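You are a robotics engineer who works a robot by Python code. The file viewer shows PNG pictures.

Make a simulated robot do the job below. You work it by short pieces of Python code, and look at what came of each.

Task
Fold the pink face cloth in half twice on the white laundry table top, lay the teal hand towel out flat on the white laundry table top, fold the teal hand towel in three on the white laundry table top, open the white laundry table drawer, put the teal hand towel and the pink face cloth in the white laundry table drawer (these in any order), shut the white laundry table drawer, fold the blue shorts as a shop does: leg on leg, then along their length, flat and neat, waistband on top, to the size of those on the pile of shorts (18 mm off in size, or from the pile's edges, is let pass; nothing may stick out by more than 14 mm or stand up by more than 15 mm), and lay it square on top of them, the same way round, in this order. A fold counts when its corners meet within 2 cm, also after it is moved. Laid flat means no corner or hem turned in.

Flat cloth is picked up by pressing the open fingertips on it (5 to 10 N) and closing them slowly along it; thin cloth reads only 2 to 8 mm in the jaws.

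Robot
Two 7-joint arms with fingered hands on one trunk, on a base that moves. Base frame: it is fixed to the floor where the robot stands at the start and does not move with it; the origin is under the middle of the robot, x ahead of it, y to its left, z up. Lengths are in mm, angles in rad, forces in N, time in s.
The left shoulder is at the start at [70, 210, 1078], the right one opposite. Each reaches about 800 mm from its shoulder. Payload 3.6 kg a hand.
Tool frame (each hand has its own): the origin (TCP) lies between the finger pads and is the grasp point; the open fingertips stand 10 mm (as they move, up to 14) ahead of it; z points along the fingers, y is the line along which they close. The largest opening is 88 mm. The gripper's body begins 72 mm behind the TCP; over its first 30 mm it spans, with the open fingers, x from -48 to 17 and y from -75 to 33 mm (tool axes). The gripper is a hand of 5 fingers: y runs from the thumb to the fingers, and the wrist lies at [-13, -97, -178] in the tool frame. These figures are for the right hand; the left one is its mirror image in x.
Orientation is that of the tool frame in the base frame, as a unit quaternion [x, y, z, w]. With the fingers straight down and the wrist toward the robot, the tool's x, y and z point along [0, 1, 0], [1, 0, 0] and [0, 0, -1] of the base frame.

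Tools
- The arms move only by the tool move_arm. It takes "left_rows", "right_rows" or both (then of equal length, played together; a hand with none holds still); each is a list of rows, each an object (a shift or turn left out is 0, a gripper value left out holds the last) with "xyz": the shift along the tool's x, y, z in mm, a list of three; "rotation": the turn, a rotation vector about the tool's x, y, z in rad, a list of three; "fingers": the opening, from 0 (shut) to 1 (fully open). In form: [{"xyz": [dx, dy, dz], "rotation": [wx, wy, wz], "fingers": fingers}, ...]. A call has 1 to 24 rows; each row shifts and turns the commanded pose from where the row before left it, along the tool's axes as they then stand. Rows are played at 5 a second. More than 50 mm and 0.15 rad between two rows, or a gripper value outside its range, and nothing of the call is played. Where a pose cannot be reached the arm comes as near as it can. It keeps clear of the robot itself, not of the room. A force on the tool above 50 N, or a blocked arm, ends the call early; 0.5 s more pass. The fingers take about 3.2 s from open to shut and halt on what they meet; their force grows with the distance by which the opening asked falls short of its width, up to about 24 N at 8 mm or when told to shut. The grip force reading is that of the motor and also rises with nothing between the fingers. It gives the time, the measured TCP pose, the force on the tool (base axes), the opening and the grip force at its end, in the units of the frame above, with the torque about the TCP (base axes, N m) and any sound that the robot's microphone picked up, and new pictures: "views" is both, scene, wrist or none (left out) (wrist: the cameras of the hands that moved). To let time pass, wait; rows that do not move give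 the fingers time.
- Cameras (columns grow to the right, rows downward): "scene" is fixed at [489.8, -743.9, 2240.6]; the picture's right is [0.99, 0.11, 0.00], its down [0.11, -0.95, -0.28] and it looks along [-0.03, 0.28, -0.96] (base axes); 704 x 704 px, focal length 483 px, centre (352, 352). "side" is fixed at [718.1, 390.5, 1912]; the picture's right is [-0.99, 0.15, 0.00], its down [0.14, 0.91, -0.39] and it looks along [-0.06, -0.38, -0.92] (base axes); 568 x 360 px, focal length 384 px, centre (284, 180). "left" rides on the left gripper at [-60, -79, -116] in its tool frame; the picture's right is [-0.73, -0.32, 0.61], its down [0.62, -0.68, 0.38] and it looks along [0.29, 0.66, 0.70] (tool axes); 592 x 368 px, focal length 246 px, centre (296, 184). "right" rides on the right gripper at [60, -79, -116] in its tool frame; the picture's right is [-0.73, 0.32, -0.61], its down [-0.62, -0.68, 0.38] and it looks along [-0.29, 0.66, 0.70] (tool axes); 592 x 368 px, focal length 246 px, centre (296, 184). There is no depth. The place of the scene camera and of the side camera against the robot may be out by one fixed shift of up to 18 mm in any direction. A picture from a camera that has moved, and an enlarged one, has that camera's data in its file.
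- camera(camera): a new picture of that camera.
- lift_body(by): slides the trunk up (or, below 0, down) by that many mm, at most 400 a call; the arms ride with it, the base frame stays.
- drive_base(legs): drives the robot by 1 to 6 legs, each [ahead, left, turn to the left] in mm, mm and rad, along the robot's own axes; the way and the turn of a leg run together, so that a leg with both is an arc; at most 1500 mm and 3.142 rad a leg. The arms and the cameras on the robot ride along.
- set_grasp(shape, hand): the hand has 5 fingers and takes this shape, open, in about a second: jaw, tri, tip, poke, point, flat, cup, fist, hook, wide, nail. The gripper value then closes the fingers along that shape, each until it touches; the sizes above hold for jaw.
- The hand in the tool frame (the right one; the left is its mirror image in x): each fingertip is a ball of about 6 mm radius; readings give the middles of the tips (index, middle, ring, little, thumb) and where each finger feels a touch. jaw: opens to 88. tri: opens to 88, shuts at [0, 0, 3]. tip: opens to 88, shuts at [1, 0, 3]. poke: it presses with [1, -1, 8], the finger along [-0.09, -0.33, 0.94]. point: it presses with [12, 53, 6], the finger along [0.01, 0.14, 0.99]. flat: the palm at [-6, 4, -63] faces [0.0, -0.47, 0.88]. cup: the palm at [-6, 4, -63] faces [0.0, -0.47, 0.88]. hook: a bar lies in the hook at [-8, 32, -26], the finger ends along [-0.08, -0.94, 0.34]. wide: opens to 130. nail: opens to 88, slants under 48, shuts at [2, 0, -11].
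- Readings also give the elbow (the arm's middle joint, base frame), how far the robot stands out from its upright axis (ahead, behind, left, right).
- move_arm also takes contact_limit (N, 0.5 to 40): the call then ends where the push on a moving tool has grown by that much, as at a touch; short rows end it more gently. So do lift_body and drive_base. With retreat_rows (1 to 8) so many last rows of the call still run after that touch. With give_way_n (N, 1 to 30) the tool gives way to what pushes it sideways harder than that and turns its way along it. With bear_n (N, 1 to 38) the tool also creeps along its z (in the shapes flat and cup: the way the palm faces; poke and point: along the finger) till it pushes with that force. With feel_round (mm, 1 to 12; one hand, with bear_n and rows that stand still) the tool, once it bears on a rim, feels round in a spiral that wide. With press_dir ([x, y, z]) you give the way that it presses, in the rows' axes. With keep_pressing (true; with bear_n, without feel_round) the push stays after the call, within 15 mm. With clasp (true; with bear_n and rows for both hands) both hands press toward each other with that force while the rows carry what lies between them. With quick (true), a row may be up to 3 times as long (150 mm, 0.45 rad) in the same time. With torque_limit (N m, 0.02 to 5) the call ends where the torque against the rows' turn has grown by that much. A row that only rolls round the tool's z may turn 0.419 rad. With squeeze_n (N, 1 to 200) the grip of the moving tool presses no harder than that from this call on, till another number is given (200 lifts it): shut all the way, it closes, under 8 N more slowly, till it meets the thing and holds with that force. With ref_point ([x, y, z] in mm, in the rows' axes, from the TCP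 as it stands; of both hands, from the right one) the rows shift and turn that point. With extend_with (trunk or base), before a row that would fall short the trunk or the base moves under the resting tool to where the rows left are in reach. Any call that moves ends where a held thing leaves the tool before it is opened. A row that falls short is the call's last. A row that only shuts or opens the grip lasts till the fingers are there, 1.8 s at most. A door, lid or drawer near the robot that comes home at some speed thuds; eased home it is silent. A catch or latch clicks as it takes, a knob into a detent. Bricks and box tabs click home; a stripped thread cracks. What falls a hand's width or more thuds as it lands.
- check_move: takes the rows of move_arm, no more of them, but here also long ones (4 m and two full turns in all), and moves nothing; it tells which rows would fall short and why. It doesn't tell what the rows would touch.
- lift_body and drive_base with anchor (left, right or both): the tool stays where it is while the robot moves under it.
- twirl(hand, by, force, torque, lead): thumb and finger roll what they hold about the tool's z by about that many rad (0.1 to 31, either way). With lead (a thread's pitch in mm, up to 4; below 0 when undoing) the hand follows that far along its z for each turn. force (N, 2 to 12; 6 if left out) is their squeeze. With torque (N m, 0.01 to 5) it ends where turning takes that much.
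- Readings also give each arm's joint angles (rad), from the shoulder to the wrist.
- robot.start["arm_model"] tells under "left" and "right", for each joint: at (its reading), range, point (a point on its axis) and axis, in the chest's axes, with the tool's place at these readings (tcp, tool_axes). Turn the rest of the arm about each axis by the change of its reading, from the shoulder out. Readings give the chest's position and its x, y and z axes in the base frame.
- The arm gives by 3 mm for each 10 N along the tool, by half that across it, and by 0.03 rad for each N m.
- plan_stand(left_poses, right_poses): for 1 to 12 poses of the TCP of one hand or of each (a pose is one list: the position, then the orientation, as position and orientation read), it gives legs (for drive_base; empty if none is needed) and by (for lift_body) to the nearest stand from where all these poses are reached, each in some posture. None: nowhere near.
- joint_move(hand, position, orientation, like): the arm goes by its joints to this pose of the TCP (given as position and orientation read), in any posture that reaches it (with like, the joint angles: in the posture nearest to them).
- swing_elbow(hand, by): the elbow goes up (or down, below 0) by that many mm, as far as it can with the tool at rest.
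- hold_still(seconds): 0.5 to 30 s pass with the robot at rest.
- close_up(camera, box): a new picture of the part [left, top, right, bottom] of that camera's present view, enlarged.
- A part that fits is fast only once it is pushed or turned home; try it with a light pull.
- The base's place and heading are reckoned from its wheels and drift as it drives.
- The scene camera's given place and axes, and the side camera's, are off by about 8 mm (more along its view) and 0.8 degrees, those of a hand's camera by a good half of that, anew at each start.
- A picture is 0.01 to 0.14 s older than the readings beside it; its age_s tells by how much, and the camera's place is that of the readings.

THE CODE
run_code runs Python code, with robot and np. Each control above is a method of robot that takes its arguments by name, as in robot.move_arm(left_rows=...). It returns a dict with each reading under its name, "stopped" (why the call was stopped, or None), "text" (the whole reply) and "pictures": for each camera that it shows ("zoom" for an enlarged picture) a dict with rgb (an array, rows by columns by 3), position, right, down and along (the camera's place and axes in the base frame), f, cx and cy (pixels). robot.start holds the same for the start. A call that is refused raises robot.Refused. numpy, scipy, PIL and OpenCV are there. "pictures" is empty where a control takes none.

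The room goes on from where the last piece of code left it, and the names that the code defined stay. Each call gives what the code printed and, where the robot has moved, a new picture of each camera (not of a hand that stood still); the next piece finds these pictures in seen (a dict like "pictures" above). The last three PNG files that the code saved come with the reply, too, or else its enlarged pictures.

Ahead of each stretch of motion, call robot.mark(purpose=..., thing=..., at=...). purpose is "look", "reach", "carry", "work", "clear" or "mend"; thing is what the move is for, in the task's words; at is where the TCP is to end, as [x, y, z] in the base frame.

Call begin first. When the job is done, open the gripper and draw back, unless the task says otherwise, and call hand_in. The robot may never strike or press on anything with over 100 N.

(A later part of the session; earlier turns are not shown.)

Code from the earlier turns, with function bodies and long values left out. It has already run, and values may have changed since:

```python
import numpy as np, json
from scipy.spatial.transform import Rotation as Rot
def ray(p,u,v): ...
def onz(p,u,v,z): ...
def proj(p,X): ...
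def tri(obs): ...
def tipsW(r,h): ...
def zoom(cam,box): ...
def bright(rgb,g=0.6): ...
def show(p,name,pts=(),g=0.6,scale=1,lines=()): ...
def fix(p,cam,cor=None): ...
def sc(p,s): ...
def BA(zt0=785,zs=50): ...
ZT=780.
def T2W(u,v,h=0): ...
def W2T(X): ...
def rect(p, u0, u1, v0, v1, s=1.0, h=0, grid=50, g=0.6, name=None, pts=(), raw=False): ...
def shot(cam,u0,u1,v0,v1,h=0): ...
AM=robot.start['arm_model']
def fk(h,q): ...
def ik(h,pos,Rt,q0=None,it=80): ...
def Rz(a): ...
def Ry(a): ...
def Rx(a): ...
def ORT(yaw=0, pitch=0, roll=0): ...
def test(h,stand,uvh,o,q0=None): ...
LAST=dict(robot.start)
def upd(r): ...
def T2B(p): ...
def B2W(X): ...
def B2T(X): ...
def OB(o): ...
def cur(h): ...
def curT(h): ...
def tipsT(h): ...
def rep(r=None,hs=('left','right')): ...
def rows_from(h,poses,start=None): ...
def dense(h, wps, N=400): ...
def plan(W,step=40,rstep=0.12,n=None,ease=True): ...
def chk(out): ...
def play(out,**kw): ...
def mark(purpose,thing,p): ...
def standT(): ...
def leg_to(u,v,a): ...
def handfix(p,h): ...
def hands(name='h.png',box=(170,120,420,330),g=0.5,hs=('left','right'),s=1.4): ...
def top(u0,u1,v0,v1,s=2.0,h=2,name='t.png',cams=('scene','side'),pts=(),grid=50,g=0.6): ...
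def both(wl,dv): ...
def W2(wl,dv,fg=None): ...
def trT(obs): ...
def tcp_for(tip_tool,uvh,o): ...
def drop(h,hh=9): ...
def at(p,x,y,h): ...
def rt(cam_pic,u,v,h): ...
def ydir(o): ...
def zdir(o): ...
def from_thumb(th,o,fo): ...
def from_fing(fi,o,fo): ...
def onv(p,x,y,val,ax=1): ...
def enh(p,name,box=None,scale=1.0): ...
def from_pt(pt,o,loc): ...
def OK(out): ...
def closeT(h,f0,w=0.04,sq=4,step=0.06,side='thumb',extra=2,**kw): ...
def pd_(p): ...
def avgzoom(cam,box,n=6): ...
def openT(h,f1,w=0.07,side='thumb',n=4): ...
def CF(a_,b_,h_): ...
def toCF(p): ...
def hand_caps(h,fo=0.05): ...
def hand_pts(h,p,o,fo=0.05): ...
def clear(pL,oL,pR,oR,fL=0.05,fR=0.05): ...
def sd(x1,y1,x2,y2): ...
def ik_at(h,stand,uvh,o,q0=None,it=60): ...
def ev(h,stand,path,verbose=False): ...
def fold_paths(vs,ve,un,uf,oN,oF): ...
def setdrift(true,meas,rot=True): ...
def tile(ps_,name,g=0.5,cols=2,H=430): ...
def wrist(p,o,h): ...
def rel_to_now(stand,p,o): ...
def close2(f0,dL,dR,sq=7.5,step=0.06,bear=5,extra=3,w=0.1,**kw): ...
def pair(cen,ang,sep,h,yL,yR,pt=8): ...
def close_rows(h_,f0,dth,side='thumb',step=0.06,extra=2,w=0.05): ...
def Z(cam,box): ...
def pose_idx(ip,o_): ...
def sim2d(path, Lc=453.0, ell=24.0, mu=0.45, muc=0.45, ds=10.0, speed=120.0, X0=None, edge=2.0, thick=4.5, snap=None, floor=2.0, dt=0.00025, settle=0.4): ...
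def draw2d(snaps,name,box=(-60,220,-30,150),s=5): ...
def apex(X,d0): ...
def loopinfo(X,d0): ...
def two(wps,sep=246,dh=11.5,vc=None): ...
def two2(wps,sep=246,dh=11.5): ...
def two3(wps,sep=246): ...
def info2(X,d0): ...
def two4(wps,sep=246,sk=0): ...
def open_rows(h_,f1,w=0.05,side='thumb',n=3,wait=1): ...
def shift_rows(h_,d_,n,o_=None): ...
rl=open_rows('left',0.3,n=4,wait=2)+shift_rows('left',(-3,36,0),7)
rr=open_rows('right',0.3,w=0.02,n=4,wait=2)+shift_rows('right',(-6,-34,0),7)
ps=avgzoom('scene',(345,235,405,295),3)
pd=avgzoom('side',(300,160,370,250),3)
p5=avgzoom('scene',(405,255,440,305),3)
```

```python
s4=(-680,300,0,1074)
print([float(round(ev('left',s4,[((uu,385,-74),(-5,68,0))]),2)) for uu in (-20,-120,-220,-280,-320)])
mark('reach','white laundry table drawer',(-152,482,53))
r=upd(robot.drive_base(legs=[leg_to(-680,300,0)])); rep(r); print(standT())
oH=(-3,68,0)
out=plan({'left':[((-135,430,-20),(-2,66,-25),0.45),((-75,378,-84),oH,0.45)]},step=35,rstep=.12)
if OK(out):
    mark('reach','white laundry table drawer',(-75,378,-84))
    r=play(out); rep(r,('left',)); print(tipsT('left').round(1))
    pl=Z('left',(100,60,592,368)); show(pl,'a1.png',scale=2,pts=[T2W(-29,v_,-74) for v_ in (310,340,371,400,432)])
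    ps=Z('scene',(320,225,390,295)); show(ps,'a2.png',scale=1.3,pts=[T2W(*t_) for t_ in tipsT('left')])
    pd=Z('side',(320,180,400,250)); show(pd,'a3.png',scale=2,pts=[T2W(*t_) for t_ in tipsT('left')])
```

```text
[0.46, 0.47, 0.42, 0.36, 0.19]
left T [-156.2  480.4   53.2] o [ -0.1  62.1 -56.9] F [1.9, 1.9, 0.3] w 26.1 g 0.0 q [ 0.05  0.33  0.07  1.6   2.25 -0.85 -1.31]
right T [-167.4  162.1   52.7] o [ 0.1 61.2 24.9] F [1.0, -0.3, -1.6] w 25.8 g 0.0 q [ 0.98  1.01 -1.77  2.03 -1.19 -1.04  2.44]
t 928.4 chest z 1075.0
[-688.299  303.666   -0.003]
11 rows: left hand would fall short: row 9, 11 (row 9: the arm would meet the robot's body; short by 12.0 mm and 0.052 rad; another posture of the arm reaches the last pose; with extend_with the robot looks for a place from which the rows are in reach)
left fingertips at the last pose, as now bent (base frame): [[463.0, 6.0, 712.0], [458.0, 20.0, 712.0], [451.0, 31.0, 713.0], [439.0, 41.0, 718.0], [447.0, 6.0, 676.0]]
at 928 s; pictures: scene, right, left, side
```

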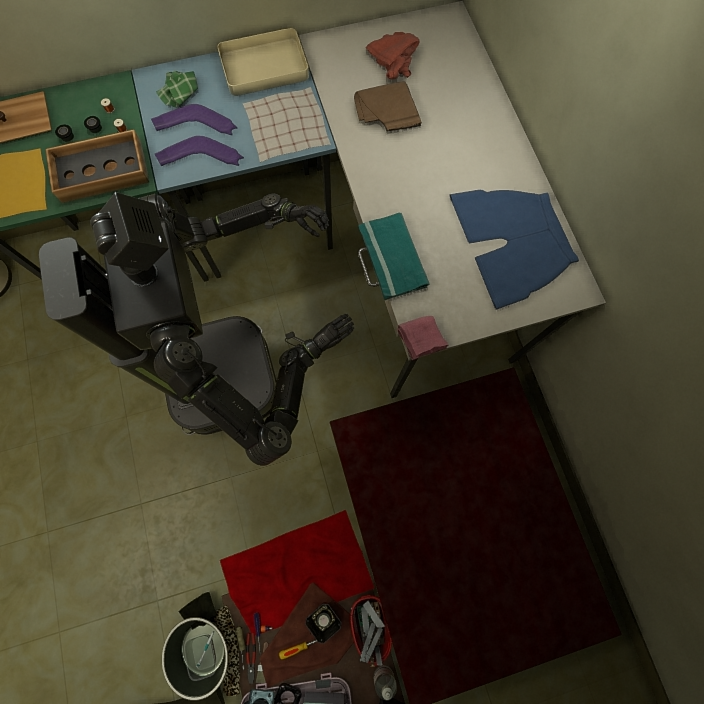

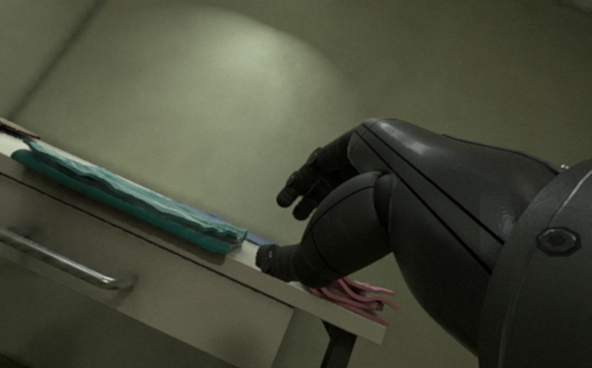

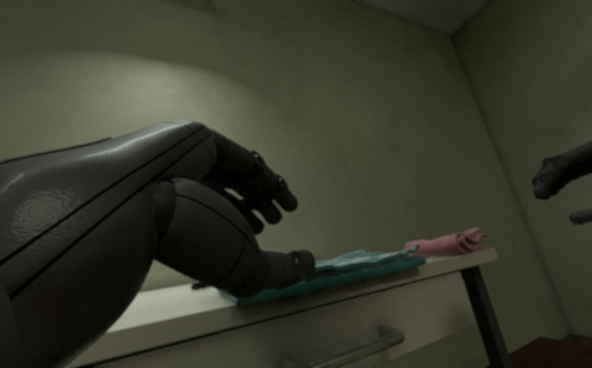

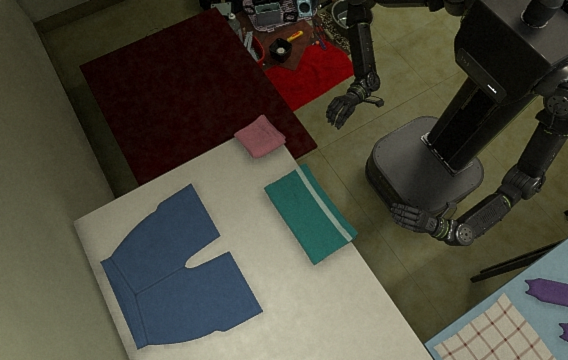

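```python
st=standT(); s4=(st[0],st[1],st[2],LAST['chest position'][2])
q0=np.array(LAST['left_joint angles'])
q1,ep,er,mg,P_=ik_at('left',s4,(-95,380,-84),oH,np.array([0.6,0.7,-1.2,1.4,0.5,0.6,0.5]))
print(q0,q1.round(2),ep,er,mg,P_[3].round())
q2,ep,er,mg,P_=ik_at('left',s4,(-95,380,-84),oH,q0+np.array([0.3,0.35,-0.7,0,0.2,0,0.4]))
print(q2.round(2),ep,er,mg,P_[3].round())
def fkT(h_,q):
    p_,Rm,P_,A_=fk(h_,q); return (Rz(s4[2])@p_+np.array([s4[0],s4[1],s4[3]-ZT])).round()
for qq in (q1,q2): print([tuple(fkT('left',q0+(qq-q0)*t_)) for t_ in np.linspace(0,1,6)])
```

```text
[ 0.052  0.328  0.066  1.599  2.253 -0.848 -1.307] [ 0.19  0.1  -0.57  1.18  0.91  0.7  -0.71] 5.155231163830949e-13 7.933035279920899e-16 0.5053981087886782 [ 150.  226. -296.]
[ 0.12 -0.4   0.33  1.19  2.37 -0.65 -2.88] 23.244899695417164 0.05039819900306723 0.0 [ 130.   99. -280.]
[(np.float64(-162.0), np.float64(482.0), np.float64(55.0)), (np.float64(-121.0), np.float64(460.0), np.float64(-26.0)), (np.float64(-98.0), np.float64(448.0), np.float64(-88.0)), (np.float64(-87.0), np.float64(438.0), np.float64(-119.0)), (np.float64(-84.0), np.float64(419.0), np.float64(-116.0)), (np.float64(-95.0), np.float64(380.0), np.float64(-84.0))]
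[(np.float64(-162.0), np.float64(482.0), np.float64(55.0)), (np.float64(-136.0), np.float64(483.0), np.float64(35.0)), (np.float64(-115.0), np.float64(479.0), np.float64(9.0)), (np.float64(-101.0), np.float64(466.0), np.float64(-23.0)), (np.float64(-94.0), np.float64(441.0), np.float64(-57.0)), (np.float64(-94.0), np.float64(403.0), np.float64(-89.0))]
at 928 s; pictures: none, as the robot has not moved
```

```python
def ik_pref(h_,stand,uvh,o_,qp,w_=(1,1,1,0,0,0,0),it=150):
    su,sv,sa,sz=stand; pos=Rz(-sa)@np.array([uvh[0]-su,uvh[1]-sv,uvh[2]+ZT-sz],float); Rt=Rz(-sa)@ORT(*o_)
    rg=np.array(AM[h_]['range']); q=np.array(qp,float); w_=np.array(w_,float)
    for k_ in range(it):
        p_,Rm,P_,A_=fk(h_,q); e_=np.r_[(pos-p_)/300,Rot.from_matrix(Rt@Rm.T).as_rotvec()]
        J=np.r_[np.cross(A_,p_-P_).T/300,A_.T]; Ji=J.T@np.linalg.inv(J@J.T+1e-3*np.eye(6))
        dq=Ji@e_+(np.eye(7)-Ji@J)@(0.2*w_*(np.array(qp)-q))*(k_<it-15); dq*=min(1,0.25/max(np.abs(dq).max(),1e-9)); q=np.clip(q+dq,rg[:,0],rg[:,1])
    p_,Rm,P_,A_=fk(h_,q); return q,float(np.linalg.norm(pos-p_)),np.array(P_)[3]
q1,ep,el=ik_pref('left',s4,(-95,380,-84),oH,[0.5,0.55,-1.2,1.2,1.3,0.9,-0.4]); print(q1.round(2),ep,el.round())
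print([tuple(int(x) for x in fkT('left',q0+(q1-q0)*t_)) for t_ in np.linspace(0,1,7)])
```

```text
[ 0.5   0.34 -1.24  1.18  1.6   1.07 -0.87] 2.3437142008433856e-13 [ 218.  286. -257.]
[(-162, 482, 55), (-119, 437, 4), (-94, 403, -45), (-81, 384, -83), (-77, 378, -104), (-81, 379, -103), (-95, 380, -84)]
at 928 s; pictures: none, as the robot has not moved
```

```python
def jm(h_,uvh,o_,like):
    return upd(robot.joint_move(hand=h_,position=[float(x) for x in T2B(uvh)],orientation=[float(x) for x in Rot.from_matrix(OB(o_)).as_quat()],like=[float(x) for x in like]))
mark('reach','white laundry table drawer',(-95,380,-84))
r=jm('left',(-95,380,-84),oH,q1); rep(r,('left',)); print(tipsT('left').round(1))
pl=Z('left',(100,60,592,368)); show(pl,'a1.png',scale=2,pts=[T2W(-29,v_,-74) for v_ in (310,340,371,400,432)])
ps=Z('scene',(320,225,390,295)); show(ps,'a2.png',scale=1.3,pts=[T2W(*t_) for t_ in tipsT('left')])
pd=Z('side',(320,180,400,250)); show(pd,'a3.png',scale=2,pts=[T2W(*t_) for t_ in tipsT('left')])
```

```text
left T [-94.7 379.6 -83.4] o [-3.1 68.2 -0.1] F [0.9, 1.1, 1.9] w 26.1 g 0.1 q [ 0.45  0.34 -1.17  1.22  1.54  1.04 -0.88]
t 930.9 chest z 1074.7
[[ -85.3  374.3  -66.2]
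 [ -84.3  389.5  -67. ]
 [ -86.3  401.8  -65.3]
 [ -94.4  416.4  -60.1]
 [-100.6  379.5 -102.9]]
at 931 s; pictures: scene, left, side, a1.png, a2.png, a3.png
```

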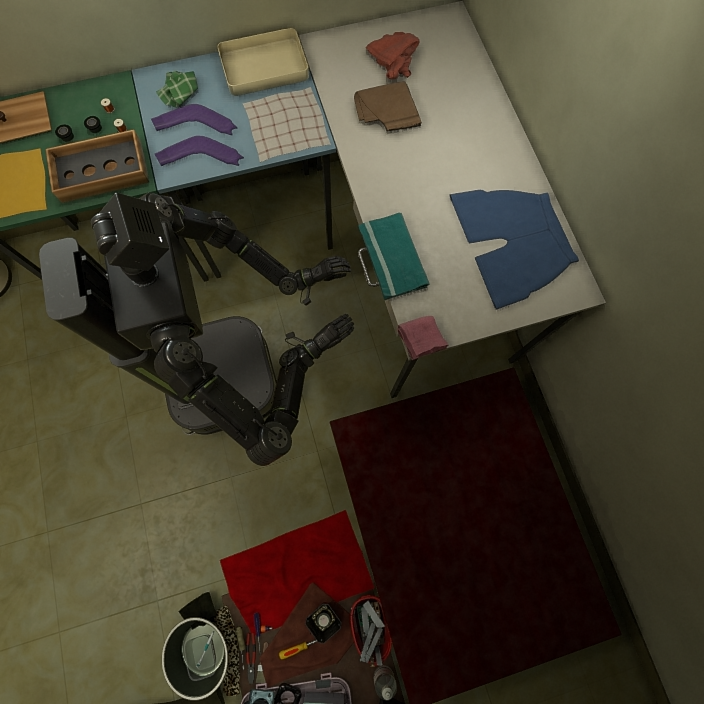

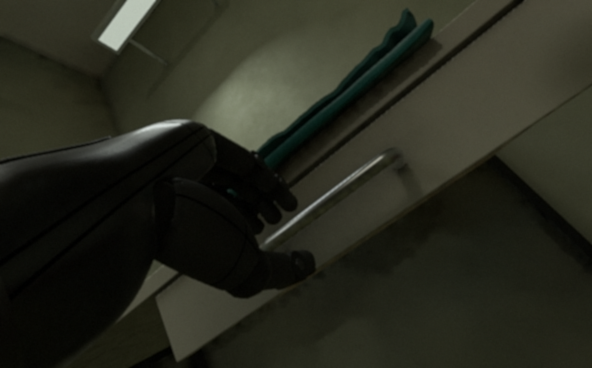

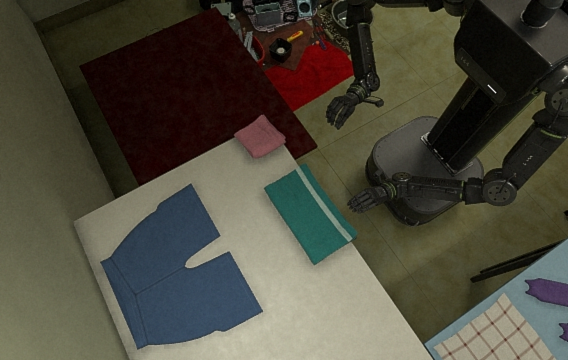

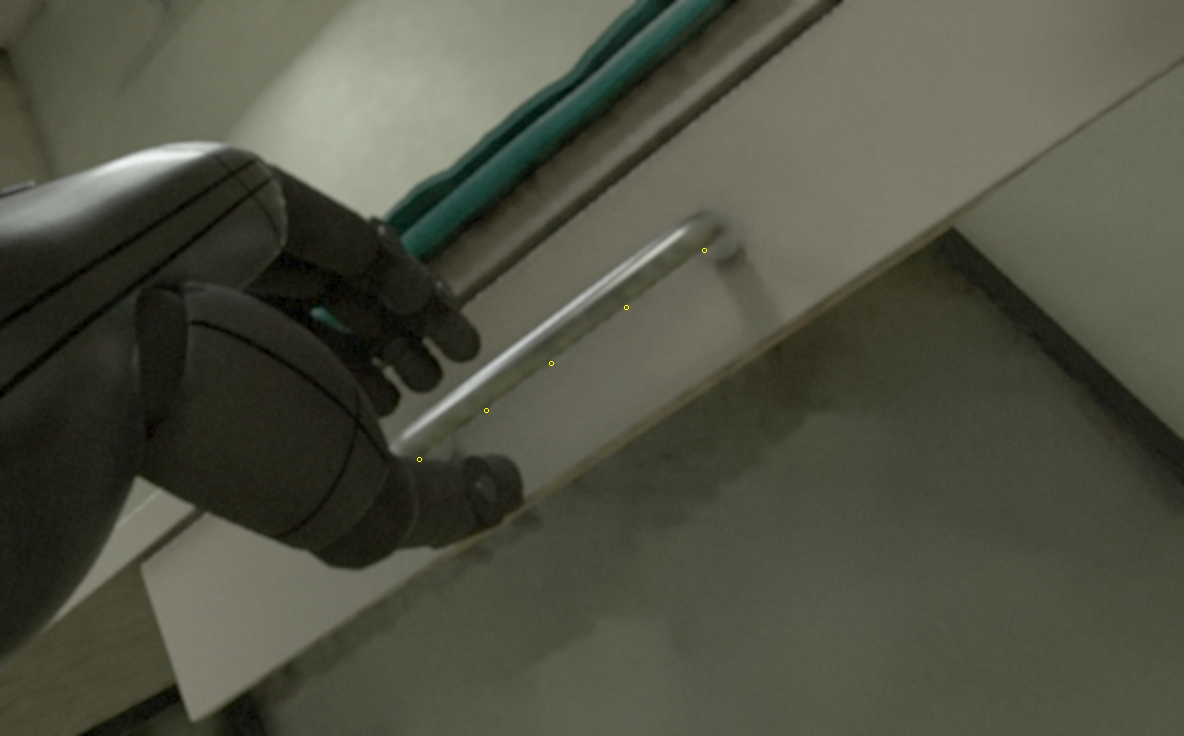

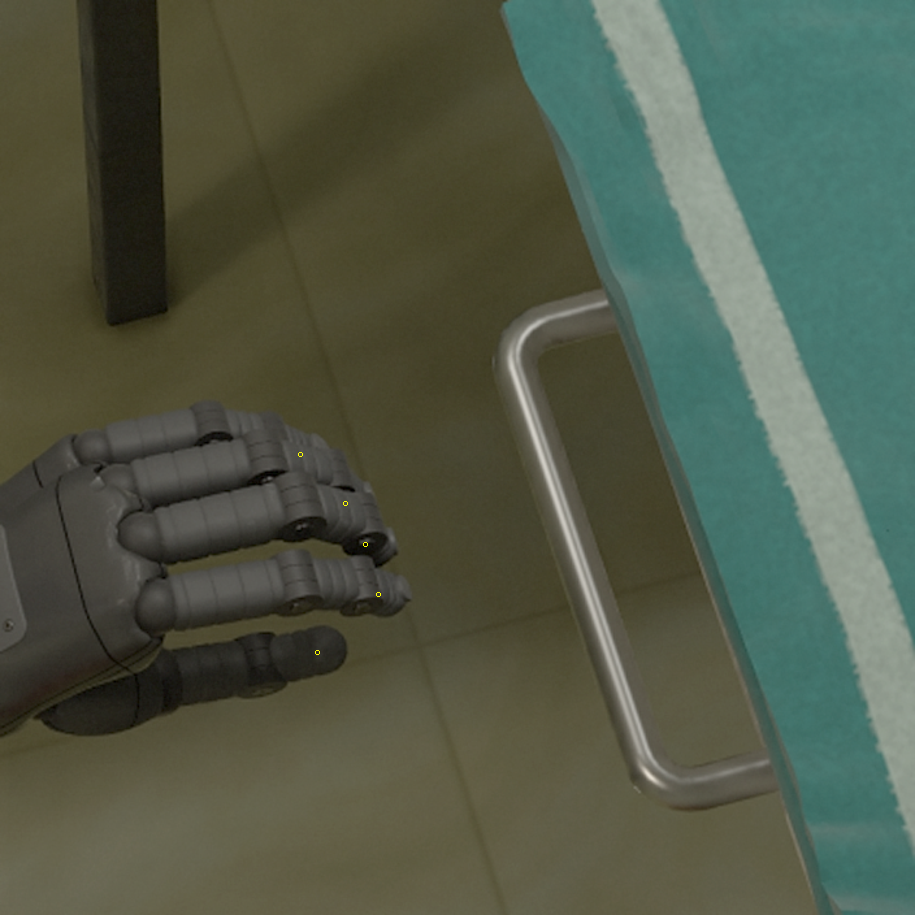

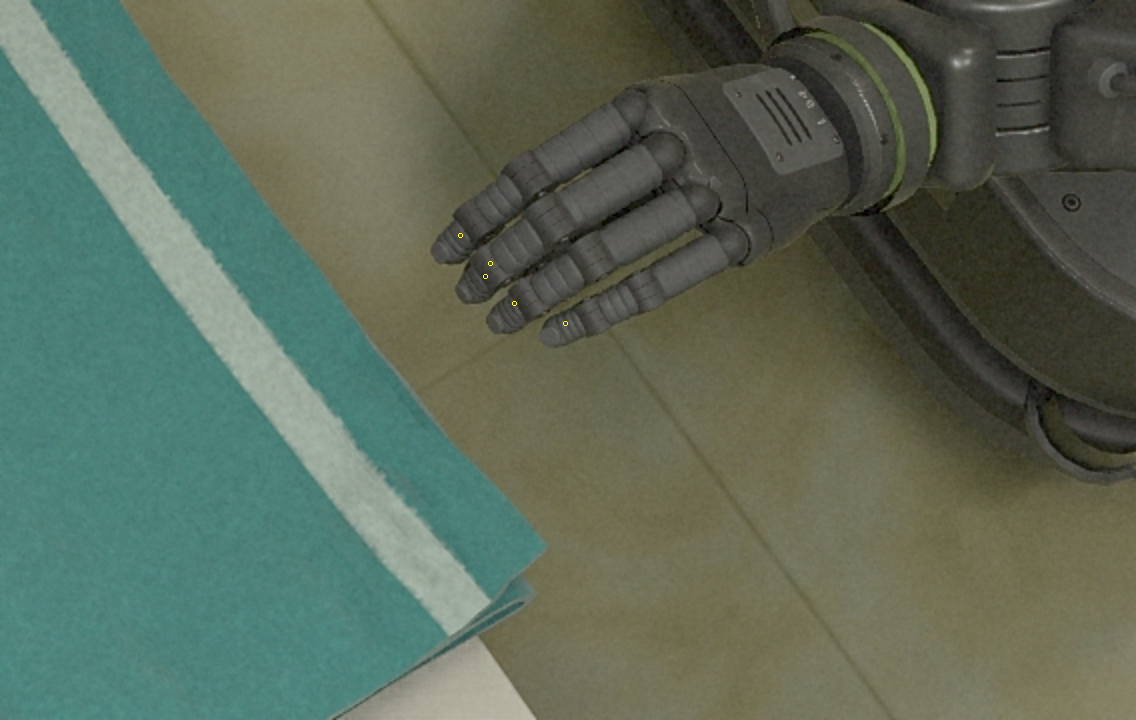

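```python
tt=tipsT('left')
tr=[at(ps,390/1.3,596/1.3,tt[0][2]),at(ps,325/1.3,650/1.3,tt[4][2]),at(pd,447/2,248/2,tt[0][2]),at(pd,557/2,331/2,tt[3][2])]
print(tr,tt[0],tt[4],tt[3]); setdrift(tr,[tt[0],tt[4],tt[0],tt[3]],rot=False)
pl=Z('left',(100,60,592,368))
from scipy.optimize import least_squares
def ldist(p_,x,y,u_,h_):
    a_=proj(p_,T2W(u_,320,h_)); b_=proj(p_,T2W(u_,420,h_)); d_=(b_-a_)/np.linalg.norm(b_-a_); w_=np.array([x,y])-a_; return d_[0]*w_[1]-d_[1]*w_[0]
sol=least_squares(lambda x:[ldist(ps,577/1.3,560/1.3,*x),ldist(ps,620/1.3,690/1.3,*x),ldist(pl,540/2,346/2,*x),ldist(pl,640/2,270/2,*x)],[-29,-70]); print(sol.x,sol.fun)
print(curT('left'))
```

```text
[array([-82.5, 373.1, -66.2]), array([ -98.4,  379.5, -102.9]), array([-79.3, 375.4, -66.2]), array([-90.7, 417. , -60.1])] [-85.261 374.299 -66.17 ] [-100.576  379.524 -102.914] [-94.445 416.362 -60.091]
drift {'t': array([-4.836, -1.89 ,  0.   ]), 'a': 0.0}
[-31.578 -68.293] [ 0.134 -0.133 -0.233  0.22 ]
(array([-91.026, 379.741, -83.4  ]), array([-3.054, 68.174, -0.063]))
at 931 s; pictures: 2263_zoom.png
```

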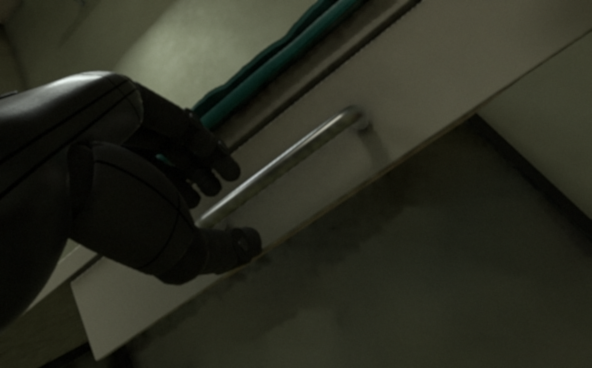

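```python
oH=(0,70,0); pH=np.array([-26,366,-70.5])
out=plan({'left':[((-62,369,-71),oH,0.45),(pH,oH,0.45)]},step=16)
if OK(out):
    mark('reach','white laundry table drawer',pH)
    r=play(out); rep(r,('left',))
    r=upd(robot.move_arm(left_rows=[{'fingers':0.25},{'fingers':0.0},{'xyz':[0,0,0]}],squeeze_n=18)); rep(r,('left',)); print(r['text'][:900])
    pl=Z('left',(170,100,450,330)); show(pl,'a1.png',scale=2)
```

```text
7 rows: every row is in reach
left fingertips at the last pose, as now bent (base frame): [[509.0, 13.0, 725.0], [503.0, 27.0, 725.0], [495.0, 38.0, 726.0], [482.0, 46.0, 732.0], [493.0, 12.0, 689.0]]
left T [-26.6 366.5 -71.3] o [-0.5 69.8  0.5] F [1.0, 1.0, 0.4] w 38.1 g 0.1 q [ 0.59  0.16 -1.14  0.88  1.5   1.02 -0.78]
t 932.7 chest z 1074.7
left T [-24.7 366.1 -70.3] o [-1.6 69.8  1.8] F [5.9, 3.4, 2.6] w 5.4 g 17.9 q [ 0.59  0.16 -1.14  0.88  1.5   1.02 -0.78]
t 935.3 chest z 1074.7
time: 935.3
left_position: [499.5, 14.2, 709.7]
left_orientation: [0.456, 0.681, 0.479, 0.313]
left_force: [5.9, 3.4, 2.6]
left_mean force: [2.41, 1.74, 1.71]
left_ft_torque: [0.23, 0.24, -0.14]
left_gripper_width: 5.4
left_grasp_force: 17.9
left_shape: jaw
left_fingertips: [[-2.8, 7.7, 2.9], [9.4, 6.6, 3.1], [23.8, 9.6, 0.6], [36.6, 5.6, -10.1], [0.5, -7.3, 0.9]]
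left_touch: [[-3.0, 4.9, -0.2], [9.2, 4.3, 1.5], [24.3, 5.9, -1.0], [37.8, 5.0, -6.6], [0.0, -5.2, -0.5]]
left_joint angles: [0.593, 0.155, -1.136, 0.881, 1.503, 1.016, -0.782]
left_elbow: [62.0, 11.0, 827.0]
right_position: [451.2, -227.9, 831.9]
right_orientation: [0.373, 0.761, 0.517, 0.12]
right_force: [0.6, -0.6, -2.2]
right_mean force: [0.51, -0.56, -2.27]
right_ft_torque: [0.19, -0.23, 0.14]
right_gripper_width: 25.8
right_grasp_force: 0.1
right_shape: jaw
right_fingertips: [[5.6, 18.4, 3.1], [-8.1, 18.8, 2.9], [-23.4, 1
at 935 s; pictures: scene, left, side, a1.png
```

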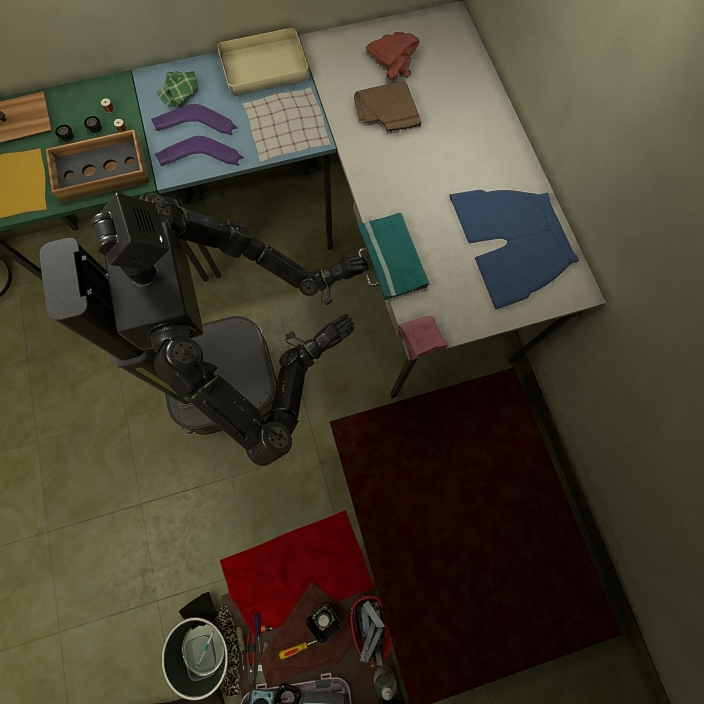

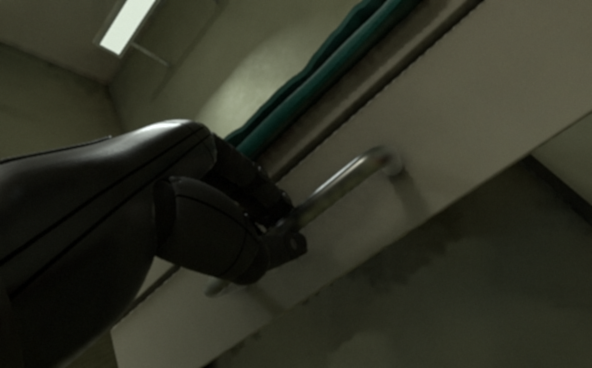

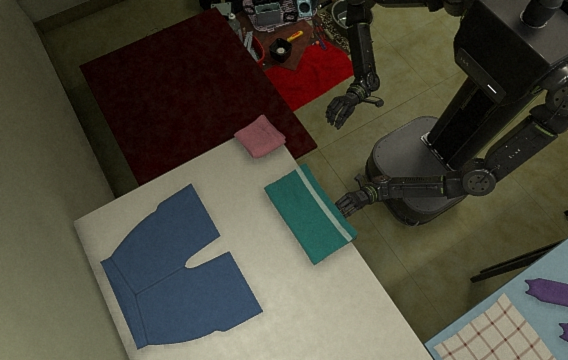

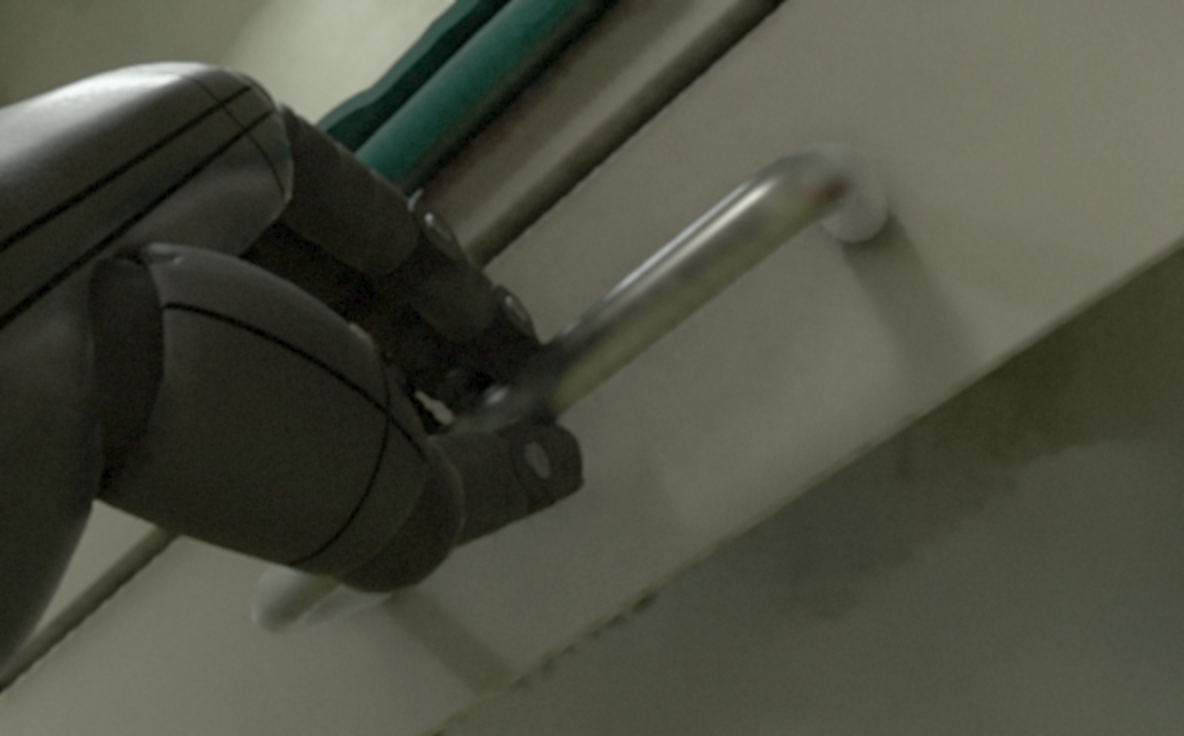

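```python
Rm=ORT(*curT('left')[1]); dU=Rm.T@np.array([-1.,0,0])
rows=[{'xyz':[float(x) for x in dU*d_]} for d_ in (4,8,12,16,18,18,18,18,18,16,12)]
if OK({'left_rows':rows+[{'xyz':[float(x) for x in dU*35]}]*4}):
    mark('work','white laundry table drawer',(-290,366,-70))
    r=upd(robot.move_arm(left_rows=rows,give_way_n=8)); rep(r,('left',))
    if not r['stopped'] and LAST['left_gripper_width']>2:
        Rm=ORT(*curT('left')[1]); dU=Rm.T@np.array([-1.,0,0])
        r=upd(robot.move_arm(left_rows=[{'xyz':[float(x) for x in dU*10]}]*13,contact_limit=9)); rep(r,('left',)); print(r['text'][-300:])
    top(-380,160,60,700,s=1.3,h=-30,name='a1.png',grid=50)
```

```text
15 rows: every row is in reach
left fingertips at the last pose, as now bent (base frame): [[229.0, -103.0, 714.0], [224.0, -92.0, 714.0], [217.0, -79.0, 717.0], [202.0, -72.0, 718.0], [221.0, -103.0, 701.0]]
left T [-178.9  366.3  -70.7] o [-1.6 69.7  1.6] F [14.9, 6.0, 3.8] w 4.5 g 18.2 q [ 0.21  0.38 -1.1   1.51  1.46  1.14 -1.1 ]
t 938.0 chest z 1074.7
left T [-306.4  366.3  -71. ] o [-1.6 69.8  1.8] F [19.9, 9.1, 3.0] w 4.5 g 18.1 q [-0.18  0.42 -1.    1.75  1.17  1.17 -1.13]
t 943.7 chest z 1075.3
's z of: [1.222, -1.571]
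trunk travel left (down, up): [-611.0, 329.0]
robot x, y, heading: [-84.9, -298.7, 0.394]
stands out: [550.0, 270.0, 380.0, 520.0]
chest position: [-77.8, -298.6, 1075.3]
chest axes: [[0.9237, 0.3831, -0.0044], [-0.3831, 0.9237, 0.001], [0.0044, 0.0008, 1.0]]
stops so far: 1
at 944 s; pictures: scene, left, side, a1.png
```

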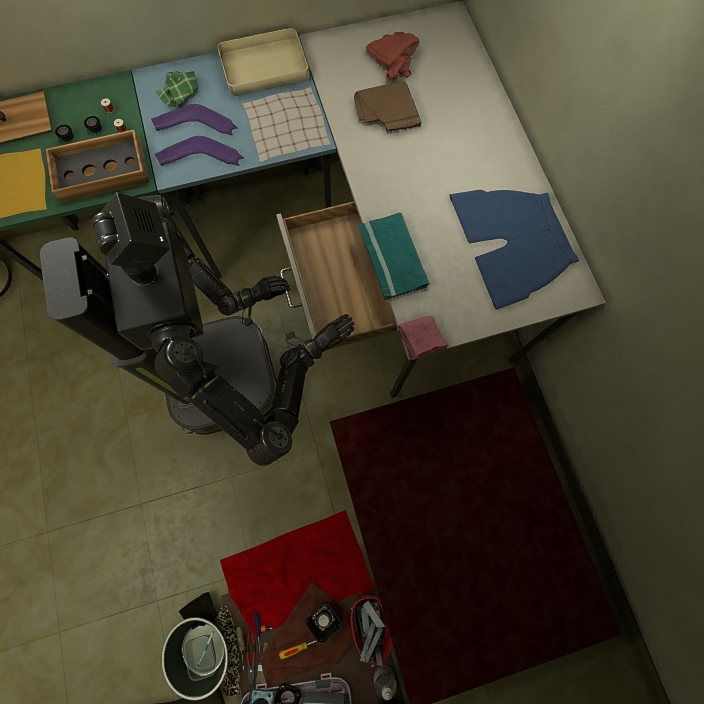

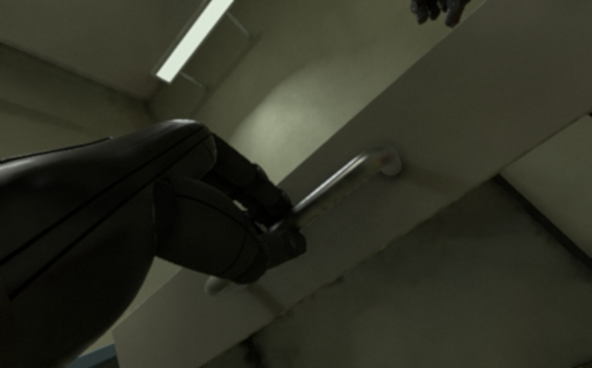

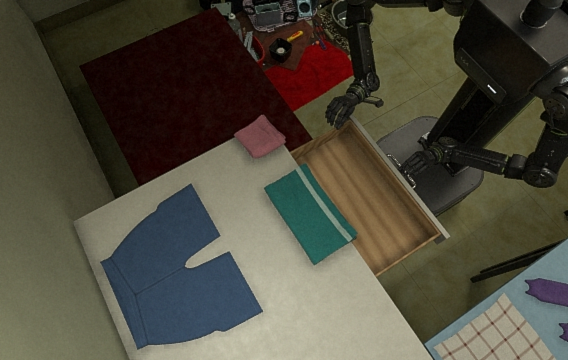

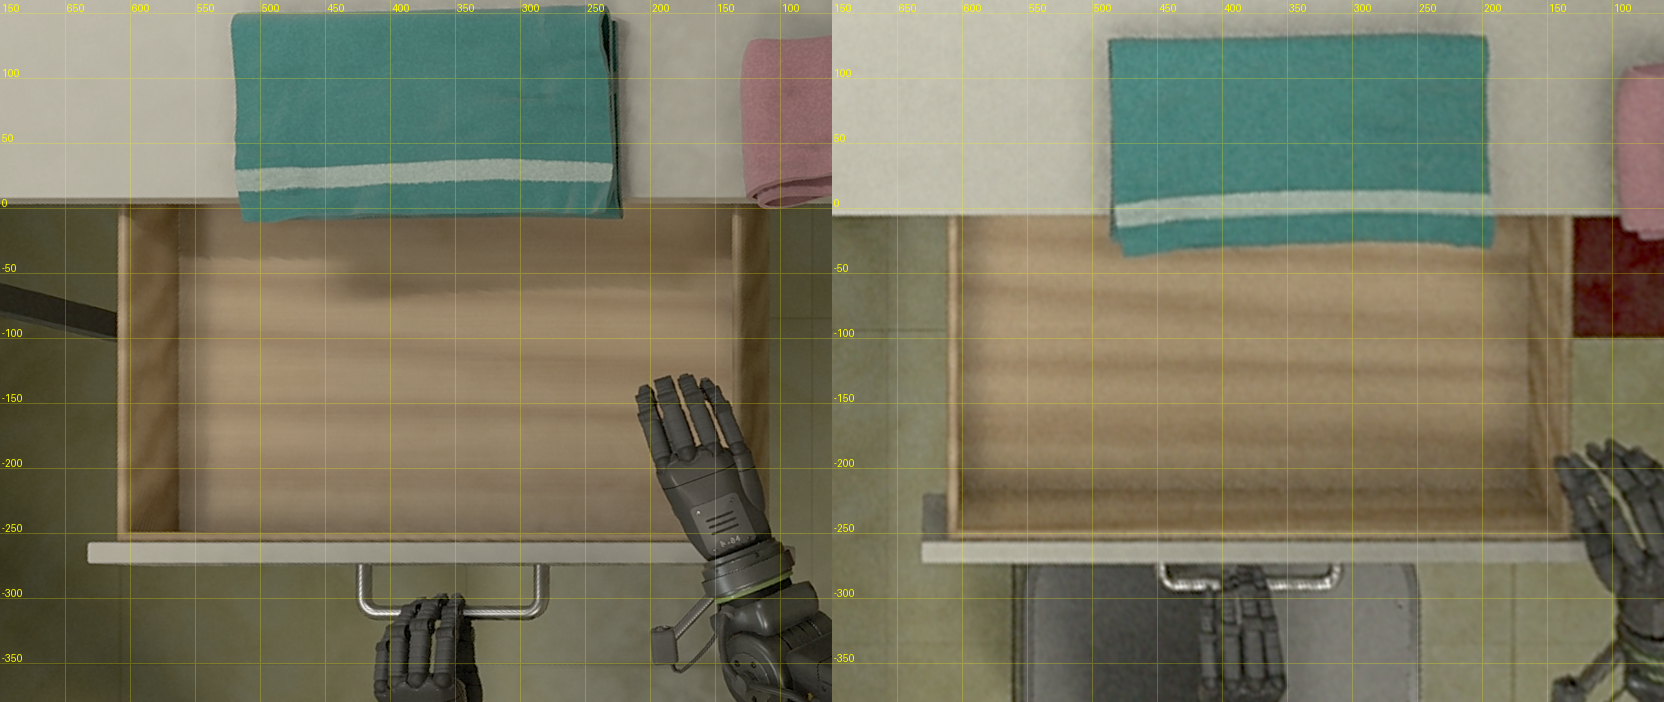

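```python
ps=avgzoom('scene',(270,195,330,255),2); pd=avgzoom('side',(400,195,460,260),2)
show(ps,'a1.png',scale=1.3); show(pd,'a2.png',scale=2.2)
top(-290,30,90,660,s=1.6,h=-99,name='a3.png',grid=50)
```

```text
at 944 s; pictures: a1.png, a2.png, a3.png
```

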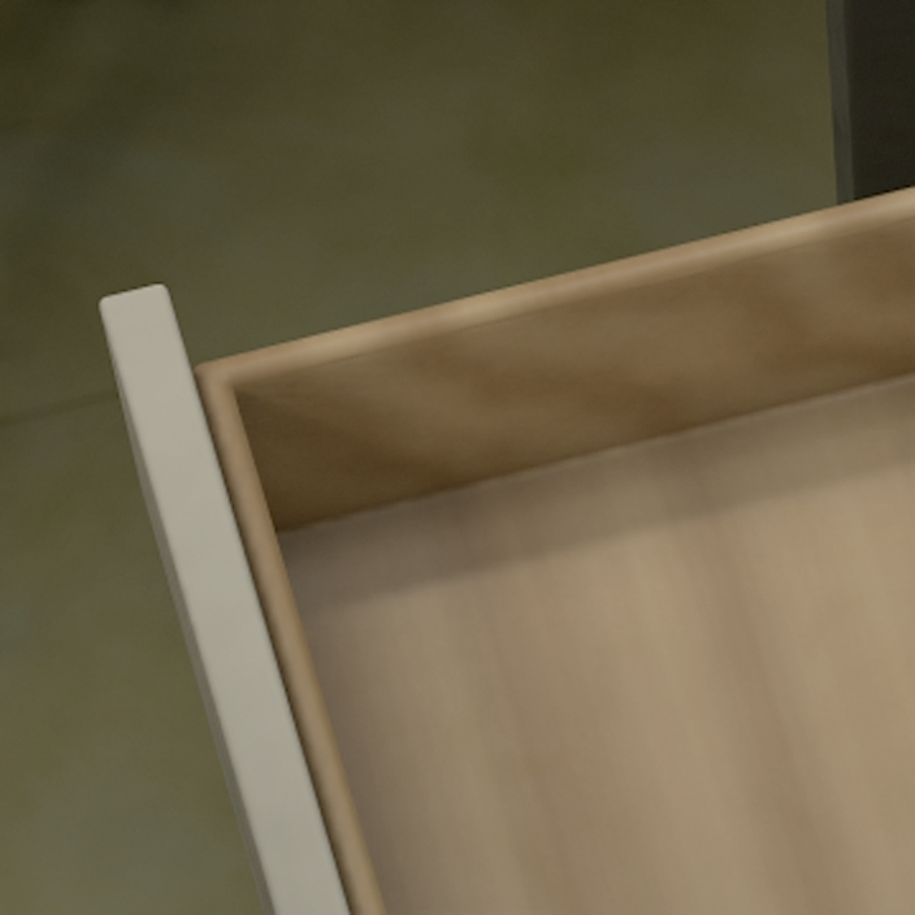

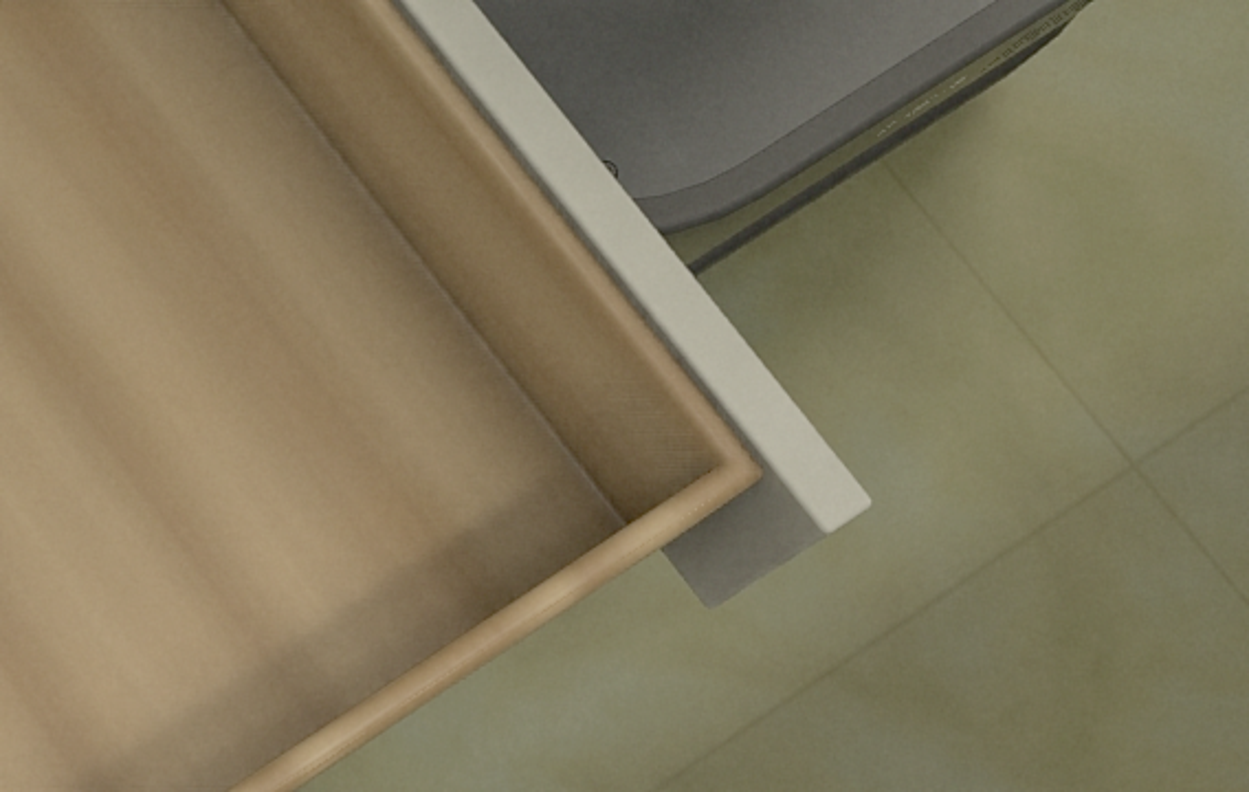

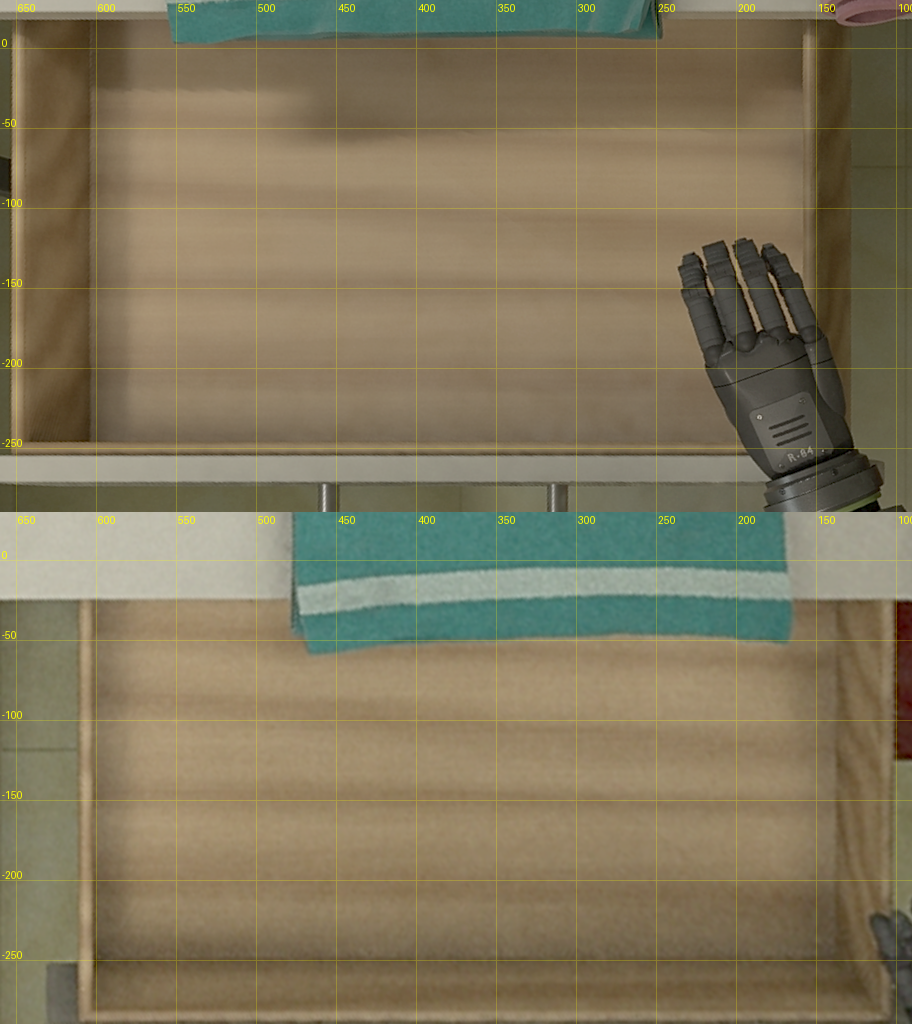

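```python
print('panel outer',trT([(ps,100/1.3,300/1.3),(pd,871/2.2,502/2.2)]),'panel inner',trT([(ps,164/1.3,284/1.3),(pd,827/2.2,533/2.2)]))
print('box inner corner',trT([(ps,235/1.3,388/1.3),(pd,722/2.2,466/2.2)]))
DW=dict(u0=-250,u1=-273,top=-27,v0=139,v1=603,floor=-99,side=-32)
def dclear(h_,p_,o_,fo=0.1):
    P_,R_=hand_pts(h_,p_,o_,fo)
    def box(lo,hi):
        d_=np.linalg.norm(np.maximum(np.maximum(np.array(lo)-P_,P_-np.array(hi)),0),axis=1)-R_; return round(float(d_.min()))
    return dict(front=box((DW['u1'],110,-125),(DW['u0'],632,DW['top'])),right=box((-255,131,-105),(5,139,-32)),left=box((-255,603,-105),(5,611,-32)),floor=box((-255,131,-110),(5,611,-99)),table=box((2,0,-23),(680,1350,2)))
for pt in (25,30,35,40):
    for uu,hh in ((-150,-60),(-150,-70),(-160,-65)):
        print(pt,uu,hh,dclear('right',(uu,205,hh),(10,pt,0)),dclear('left',(uu,390,hh),(-12,pt,0))['front'])
print(dclear('right',(-10,258,3),(15,55,0),0.5),dclear('left',(-10,442,3),(-12,55,0),0.5))
```

```text
panel outer (array([-272.1,  630.6,  -28.9]), [0.8, 0.8]) panel inner (array([-257.3,  630.7,  -28.8]), [0.5, 0.5])
box inner corner (array([-248.4,  603.6,  -33.8]), [0.2, 0.2])
25 -150 -60 {'front': 19, 'right': 23, 'left': 346, 'floor': 23, 'table': 118} 19
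25 -150 -70 {'front': 12, 'right': 22, 'left': 345, 'floor': 13, 'table': 118} 13
25 -160 -65 {'front': 8, 'right': 23, 'left': 347, 'floor': 18, 'table': 128} 8
30 -150 -60 {'front': 11, 'right': 23, 'left': 347, 'floor': 23, 'table': 122} 12
30 -150 -70 {'front': 5, 'right': 22, 'left': 346, 'floor': 13, 'table': 122} 5
30 -160 -65 {'front': 0, 'right': 22, 'left': 347, 'floor': 18, 'table': 132} 1
35 -150 -60 {'front': 5, 'right': 22, 'left': 347, 'floor': 22, 'table': 127} 5
35 -150 -70 {'front': 1, 'right': 21, 'left': 346, 'floor': 12, 'table': 127} 2
35 -160 -65 {'front': -6, 'right': 22, 'left': 348, 'floor': 17, 'table': 137} -6
40 -150 -60 {'front': 1, 'right': 22, 'left': 348, 'floor': 21, 'table': 132} 1
40 -150 -70 {'front': 1, 'right': 21, 'left': 347, 'floor': 11, 'table': 132} 1
40 -160 -65 {'front': -9, 'right': 21, 'left': 349, 'floor': 16, 'table': 142} -9
{'front': 16, 'right': 31, 'left': 308, 'floor': 69, 'table': 14} {'front': 15, 'right': 258, 'left': 74, 'floor': 69, 'table': 14}
at 944 s; pictures: none, as the robot has not moved
```

```python
pc=curT('left')[0]
mark('clear','white laundry table drawer',pc+[-28,0,0])
Rm=ORT(*curT('left')[1])
r=upd(robot.move_arm(left_rows=[{'xyz':[float(x) for x in Rm.T@np.array([3.,0,0])],'fingers':0.2},{'fingers':0.36}])); rep(r,('left',))
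oL=(-12,55,0); oR=(15,55,0)
pL=from_fing((-35,442,44),oL,0.6); pR=from_fing((-35,258,44),oR,0.6)
pc=curT('left')[0]; pr0=curT('right')[0]; or0=curT('right')[1]
out=plan({'left':[(pc+[-30,3,3],(-3,66,0),0.4),((-335,385,-25),(-8,55,0),0.5),((-290,410,45),(-12,48,0),0.6),((-170,435,45),(-12,52,0),0.6),(pL,oL,0.6)],
          'right':[(pr0,or0,None),(pr0+[3,3,0],or0,None),(pr0+[15,15,0],(3,60,20),0.5),((-110,220,45),(10,56,8),0.6),(pR,oR,0.6)]},step=35,rstep=.12)
if OK(out):
    mark('reach','teal hand towel',pL)
    r=play(out); rep(r); print(tipsT('left').round(1),tipsT('right').round(1))
    top(-100,160,170,540,s=2.4,h=22,name='a1.png',grid=20,pts=list(tipsT('left')[:3])+list(tipsT('right')[:3]))
    pl=Z('left',(150,100,500,368)); pr=Z('right',(92,100,442,368)); tile([pl,pr],'a3.png',H=500)
```

```text
left T [-312.4  365.7  -71.5] o [-0.5 69.7  0.6] F [1.2, 1.4, 0.5] w 31.2 g 0.1 q [-0.19  0.42 -1.    1.74  1.17  1.18 -1.12]
t 945.0 chest z 1075.3
16 rows: every row is in reach
left fingertips at the last pose, as now bent (base frame): [[456.0, 75.0, 815.0], [453.0, 90.0, 815.0], [448.0, 102.0, 817.0], [438.0, 114.0, 824.0], [429.0, 75.0, 780.0]]
right fingertips at the last pose, as now bent (base frame): [[522.0, -90.0, 813.0], [531.0, -101.0, 813.0], [538.0, -114.0, 815.0], [540.0, -128.0, 822.0], [508.0, -108.0, 781.0]]
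left T [-55.4 448.   19.5] o [-12.   55.2  -0.3] F [1.0, 2.1, 0.6] w 51.9 g 0.0 q [ 0.32  0.53 -0.62  1.69  2.27  0.39 -1.67]
right T [-55.6 253.2  19.4] o [15.3 54.9 -0.1] F [0.8, -1.4, -2.0] w 53.4 g 0.2 q [ 1.06  0.56 -1.71  1.62 -0.78 -0.98  2.04]
t 948.9 chest z 1075.3
[[-36.3 438.7  44.6]
 [-32.9 453.7  44.3]
 [-32.6 467.   45.4]
 [-36.5 479.6  53.5]
 [-73.  451.7  -8.5]] [[-37.1 263.   44. ]
 [-32.6 250.   44.3]
 [-31.5 236.2  46.3]
 [-36.3 223.1  50.1]
 [-71.4 249.3  -9.7]]
at 949 s; pictures: scene, right, left, side, a1.png, a3.png
```

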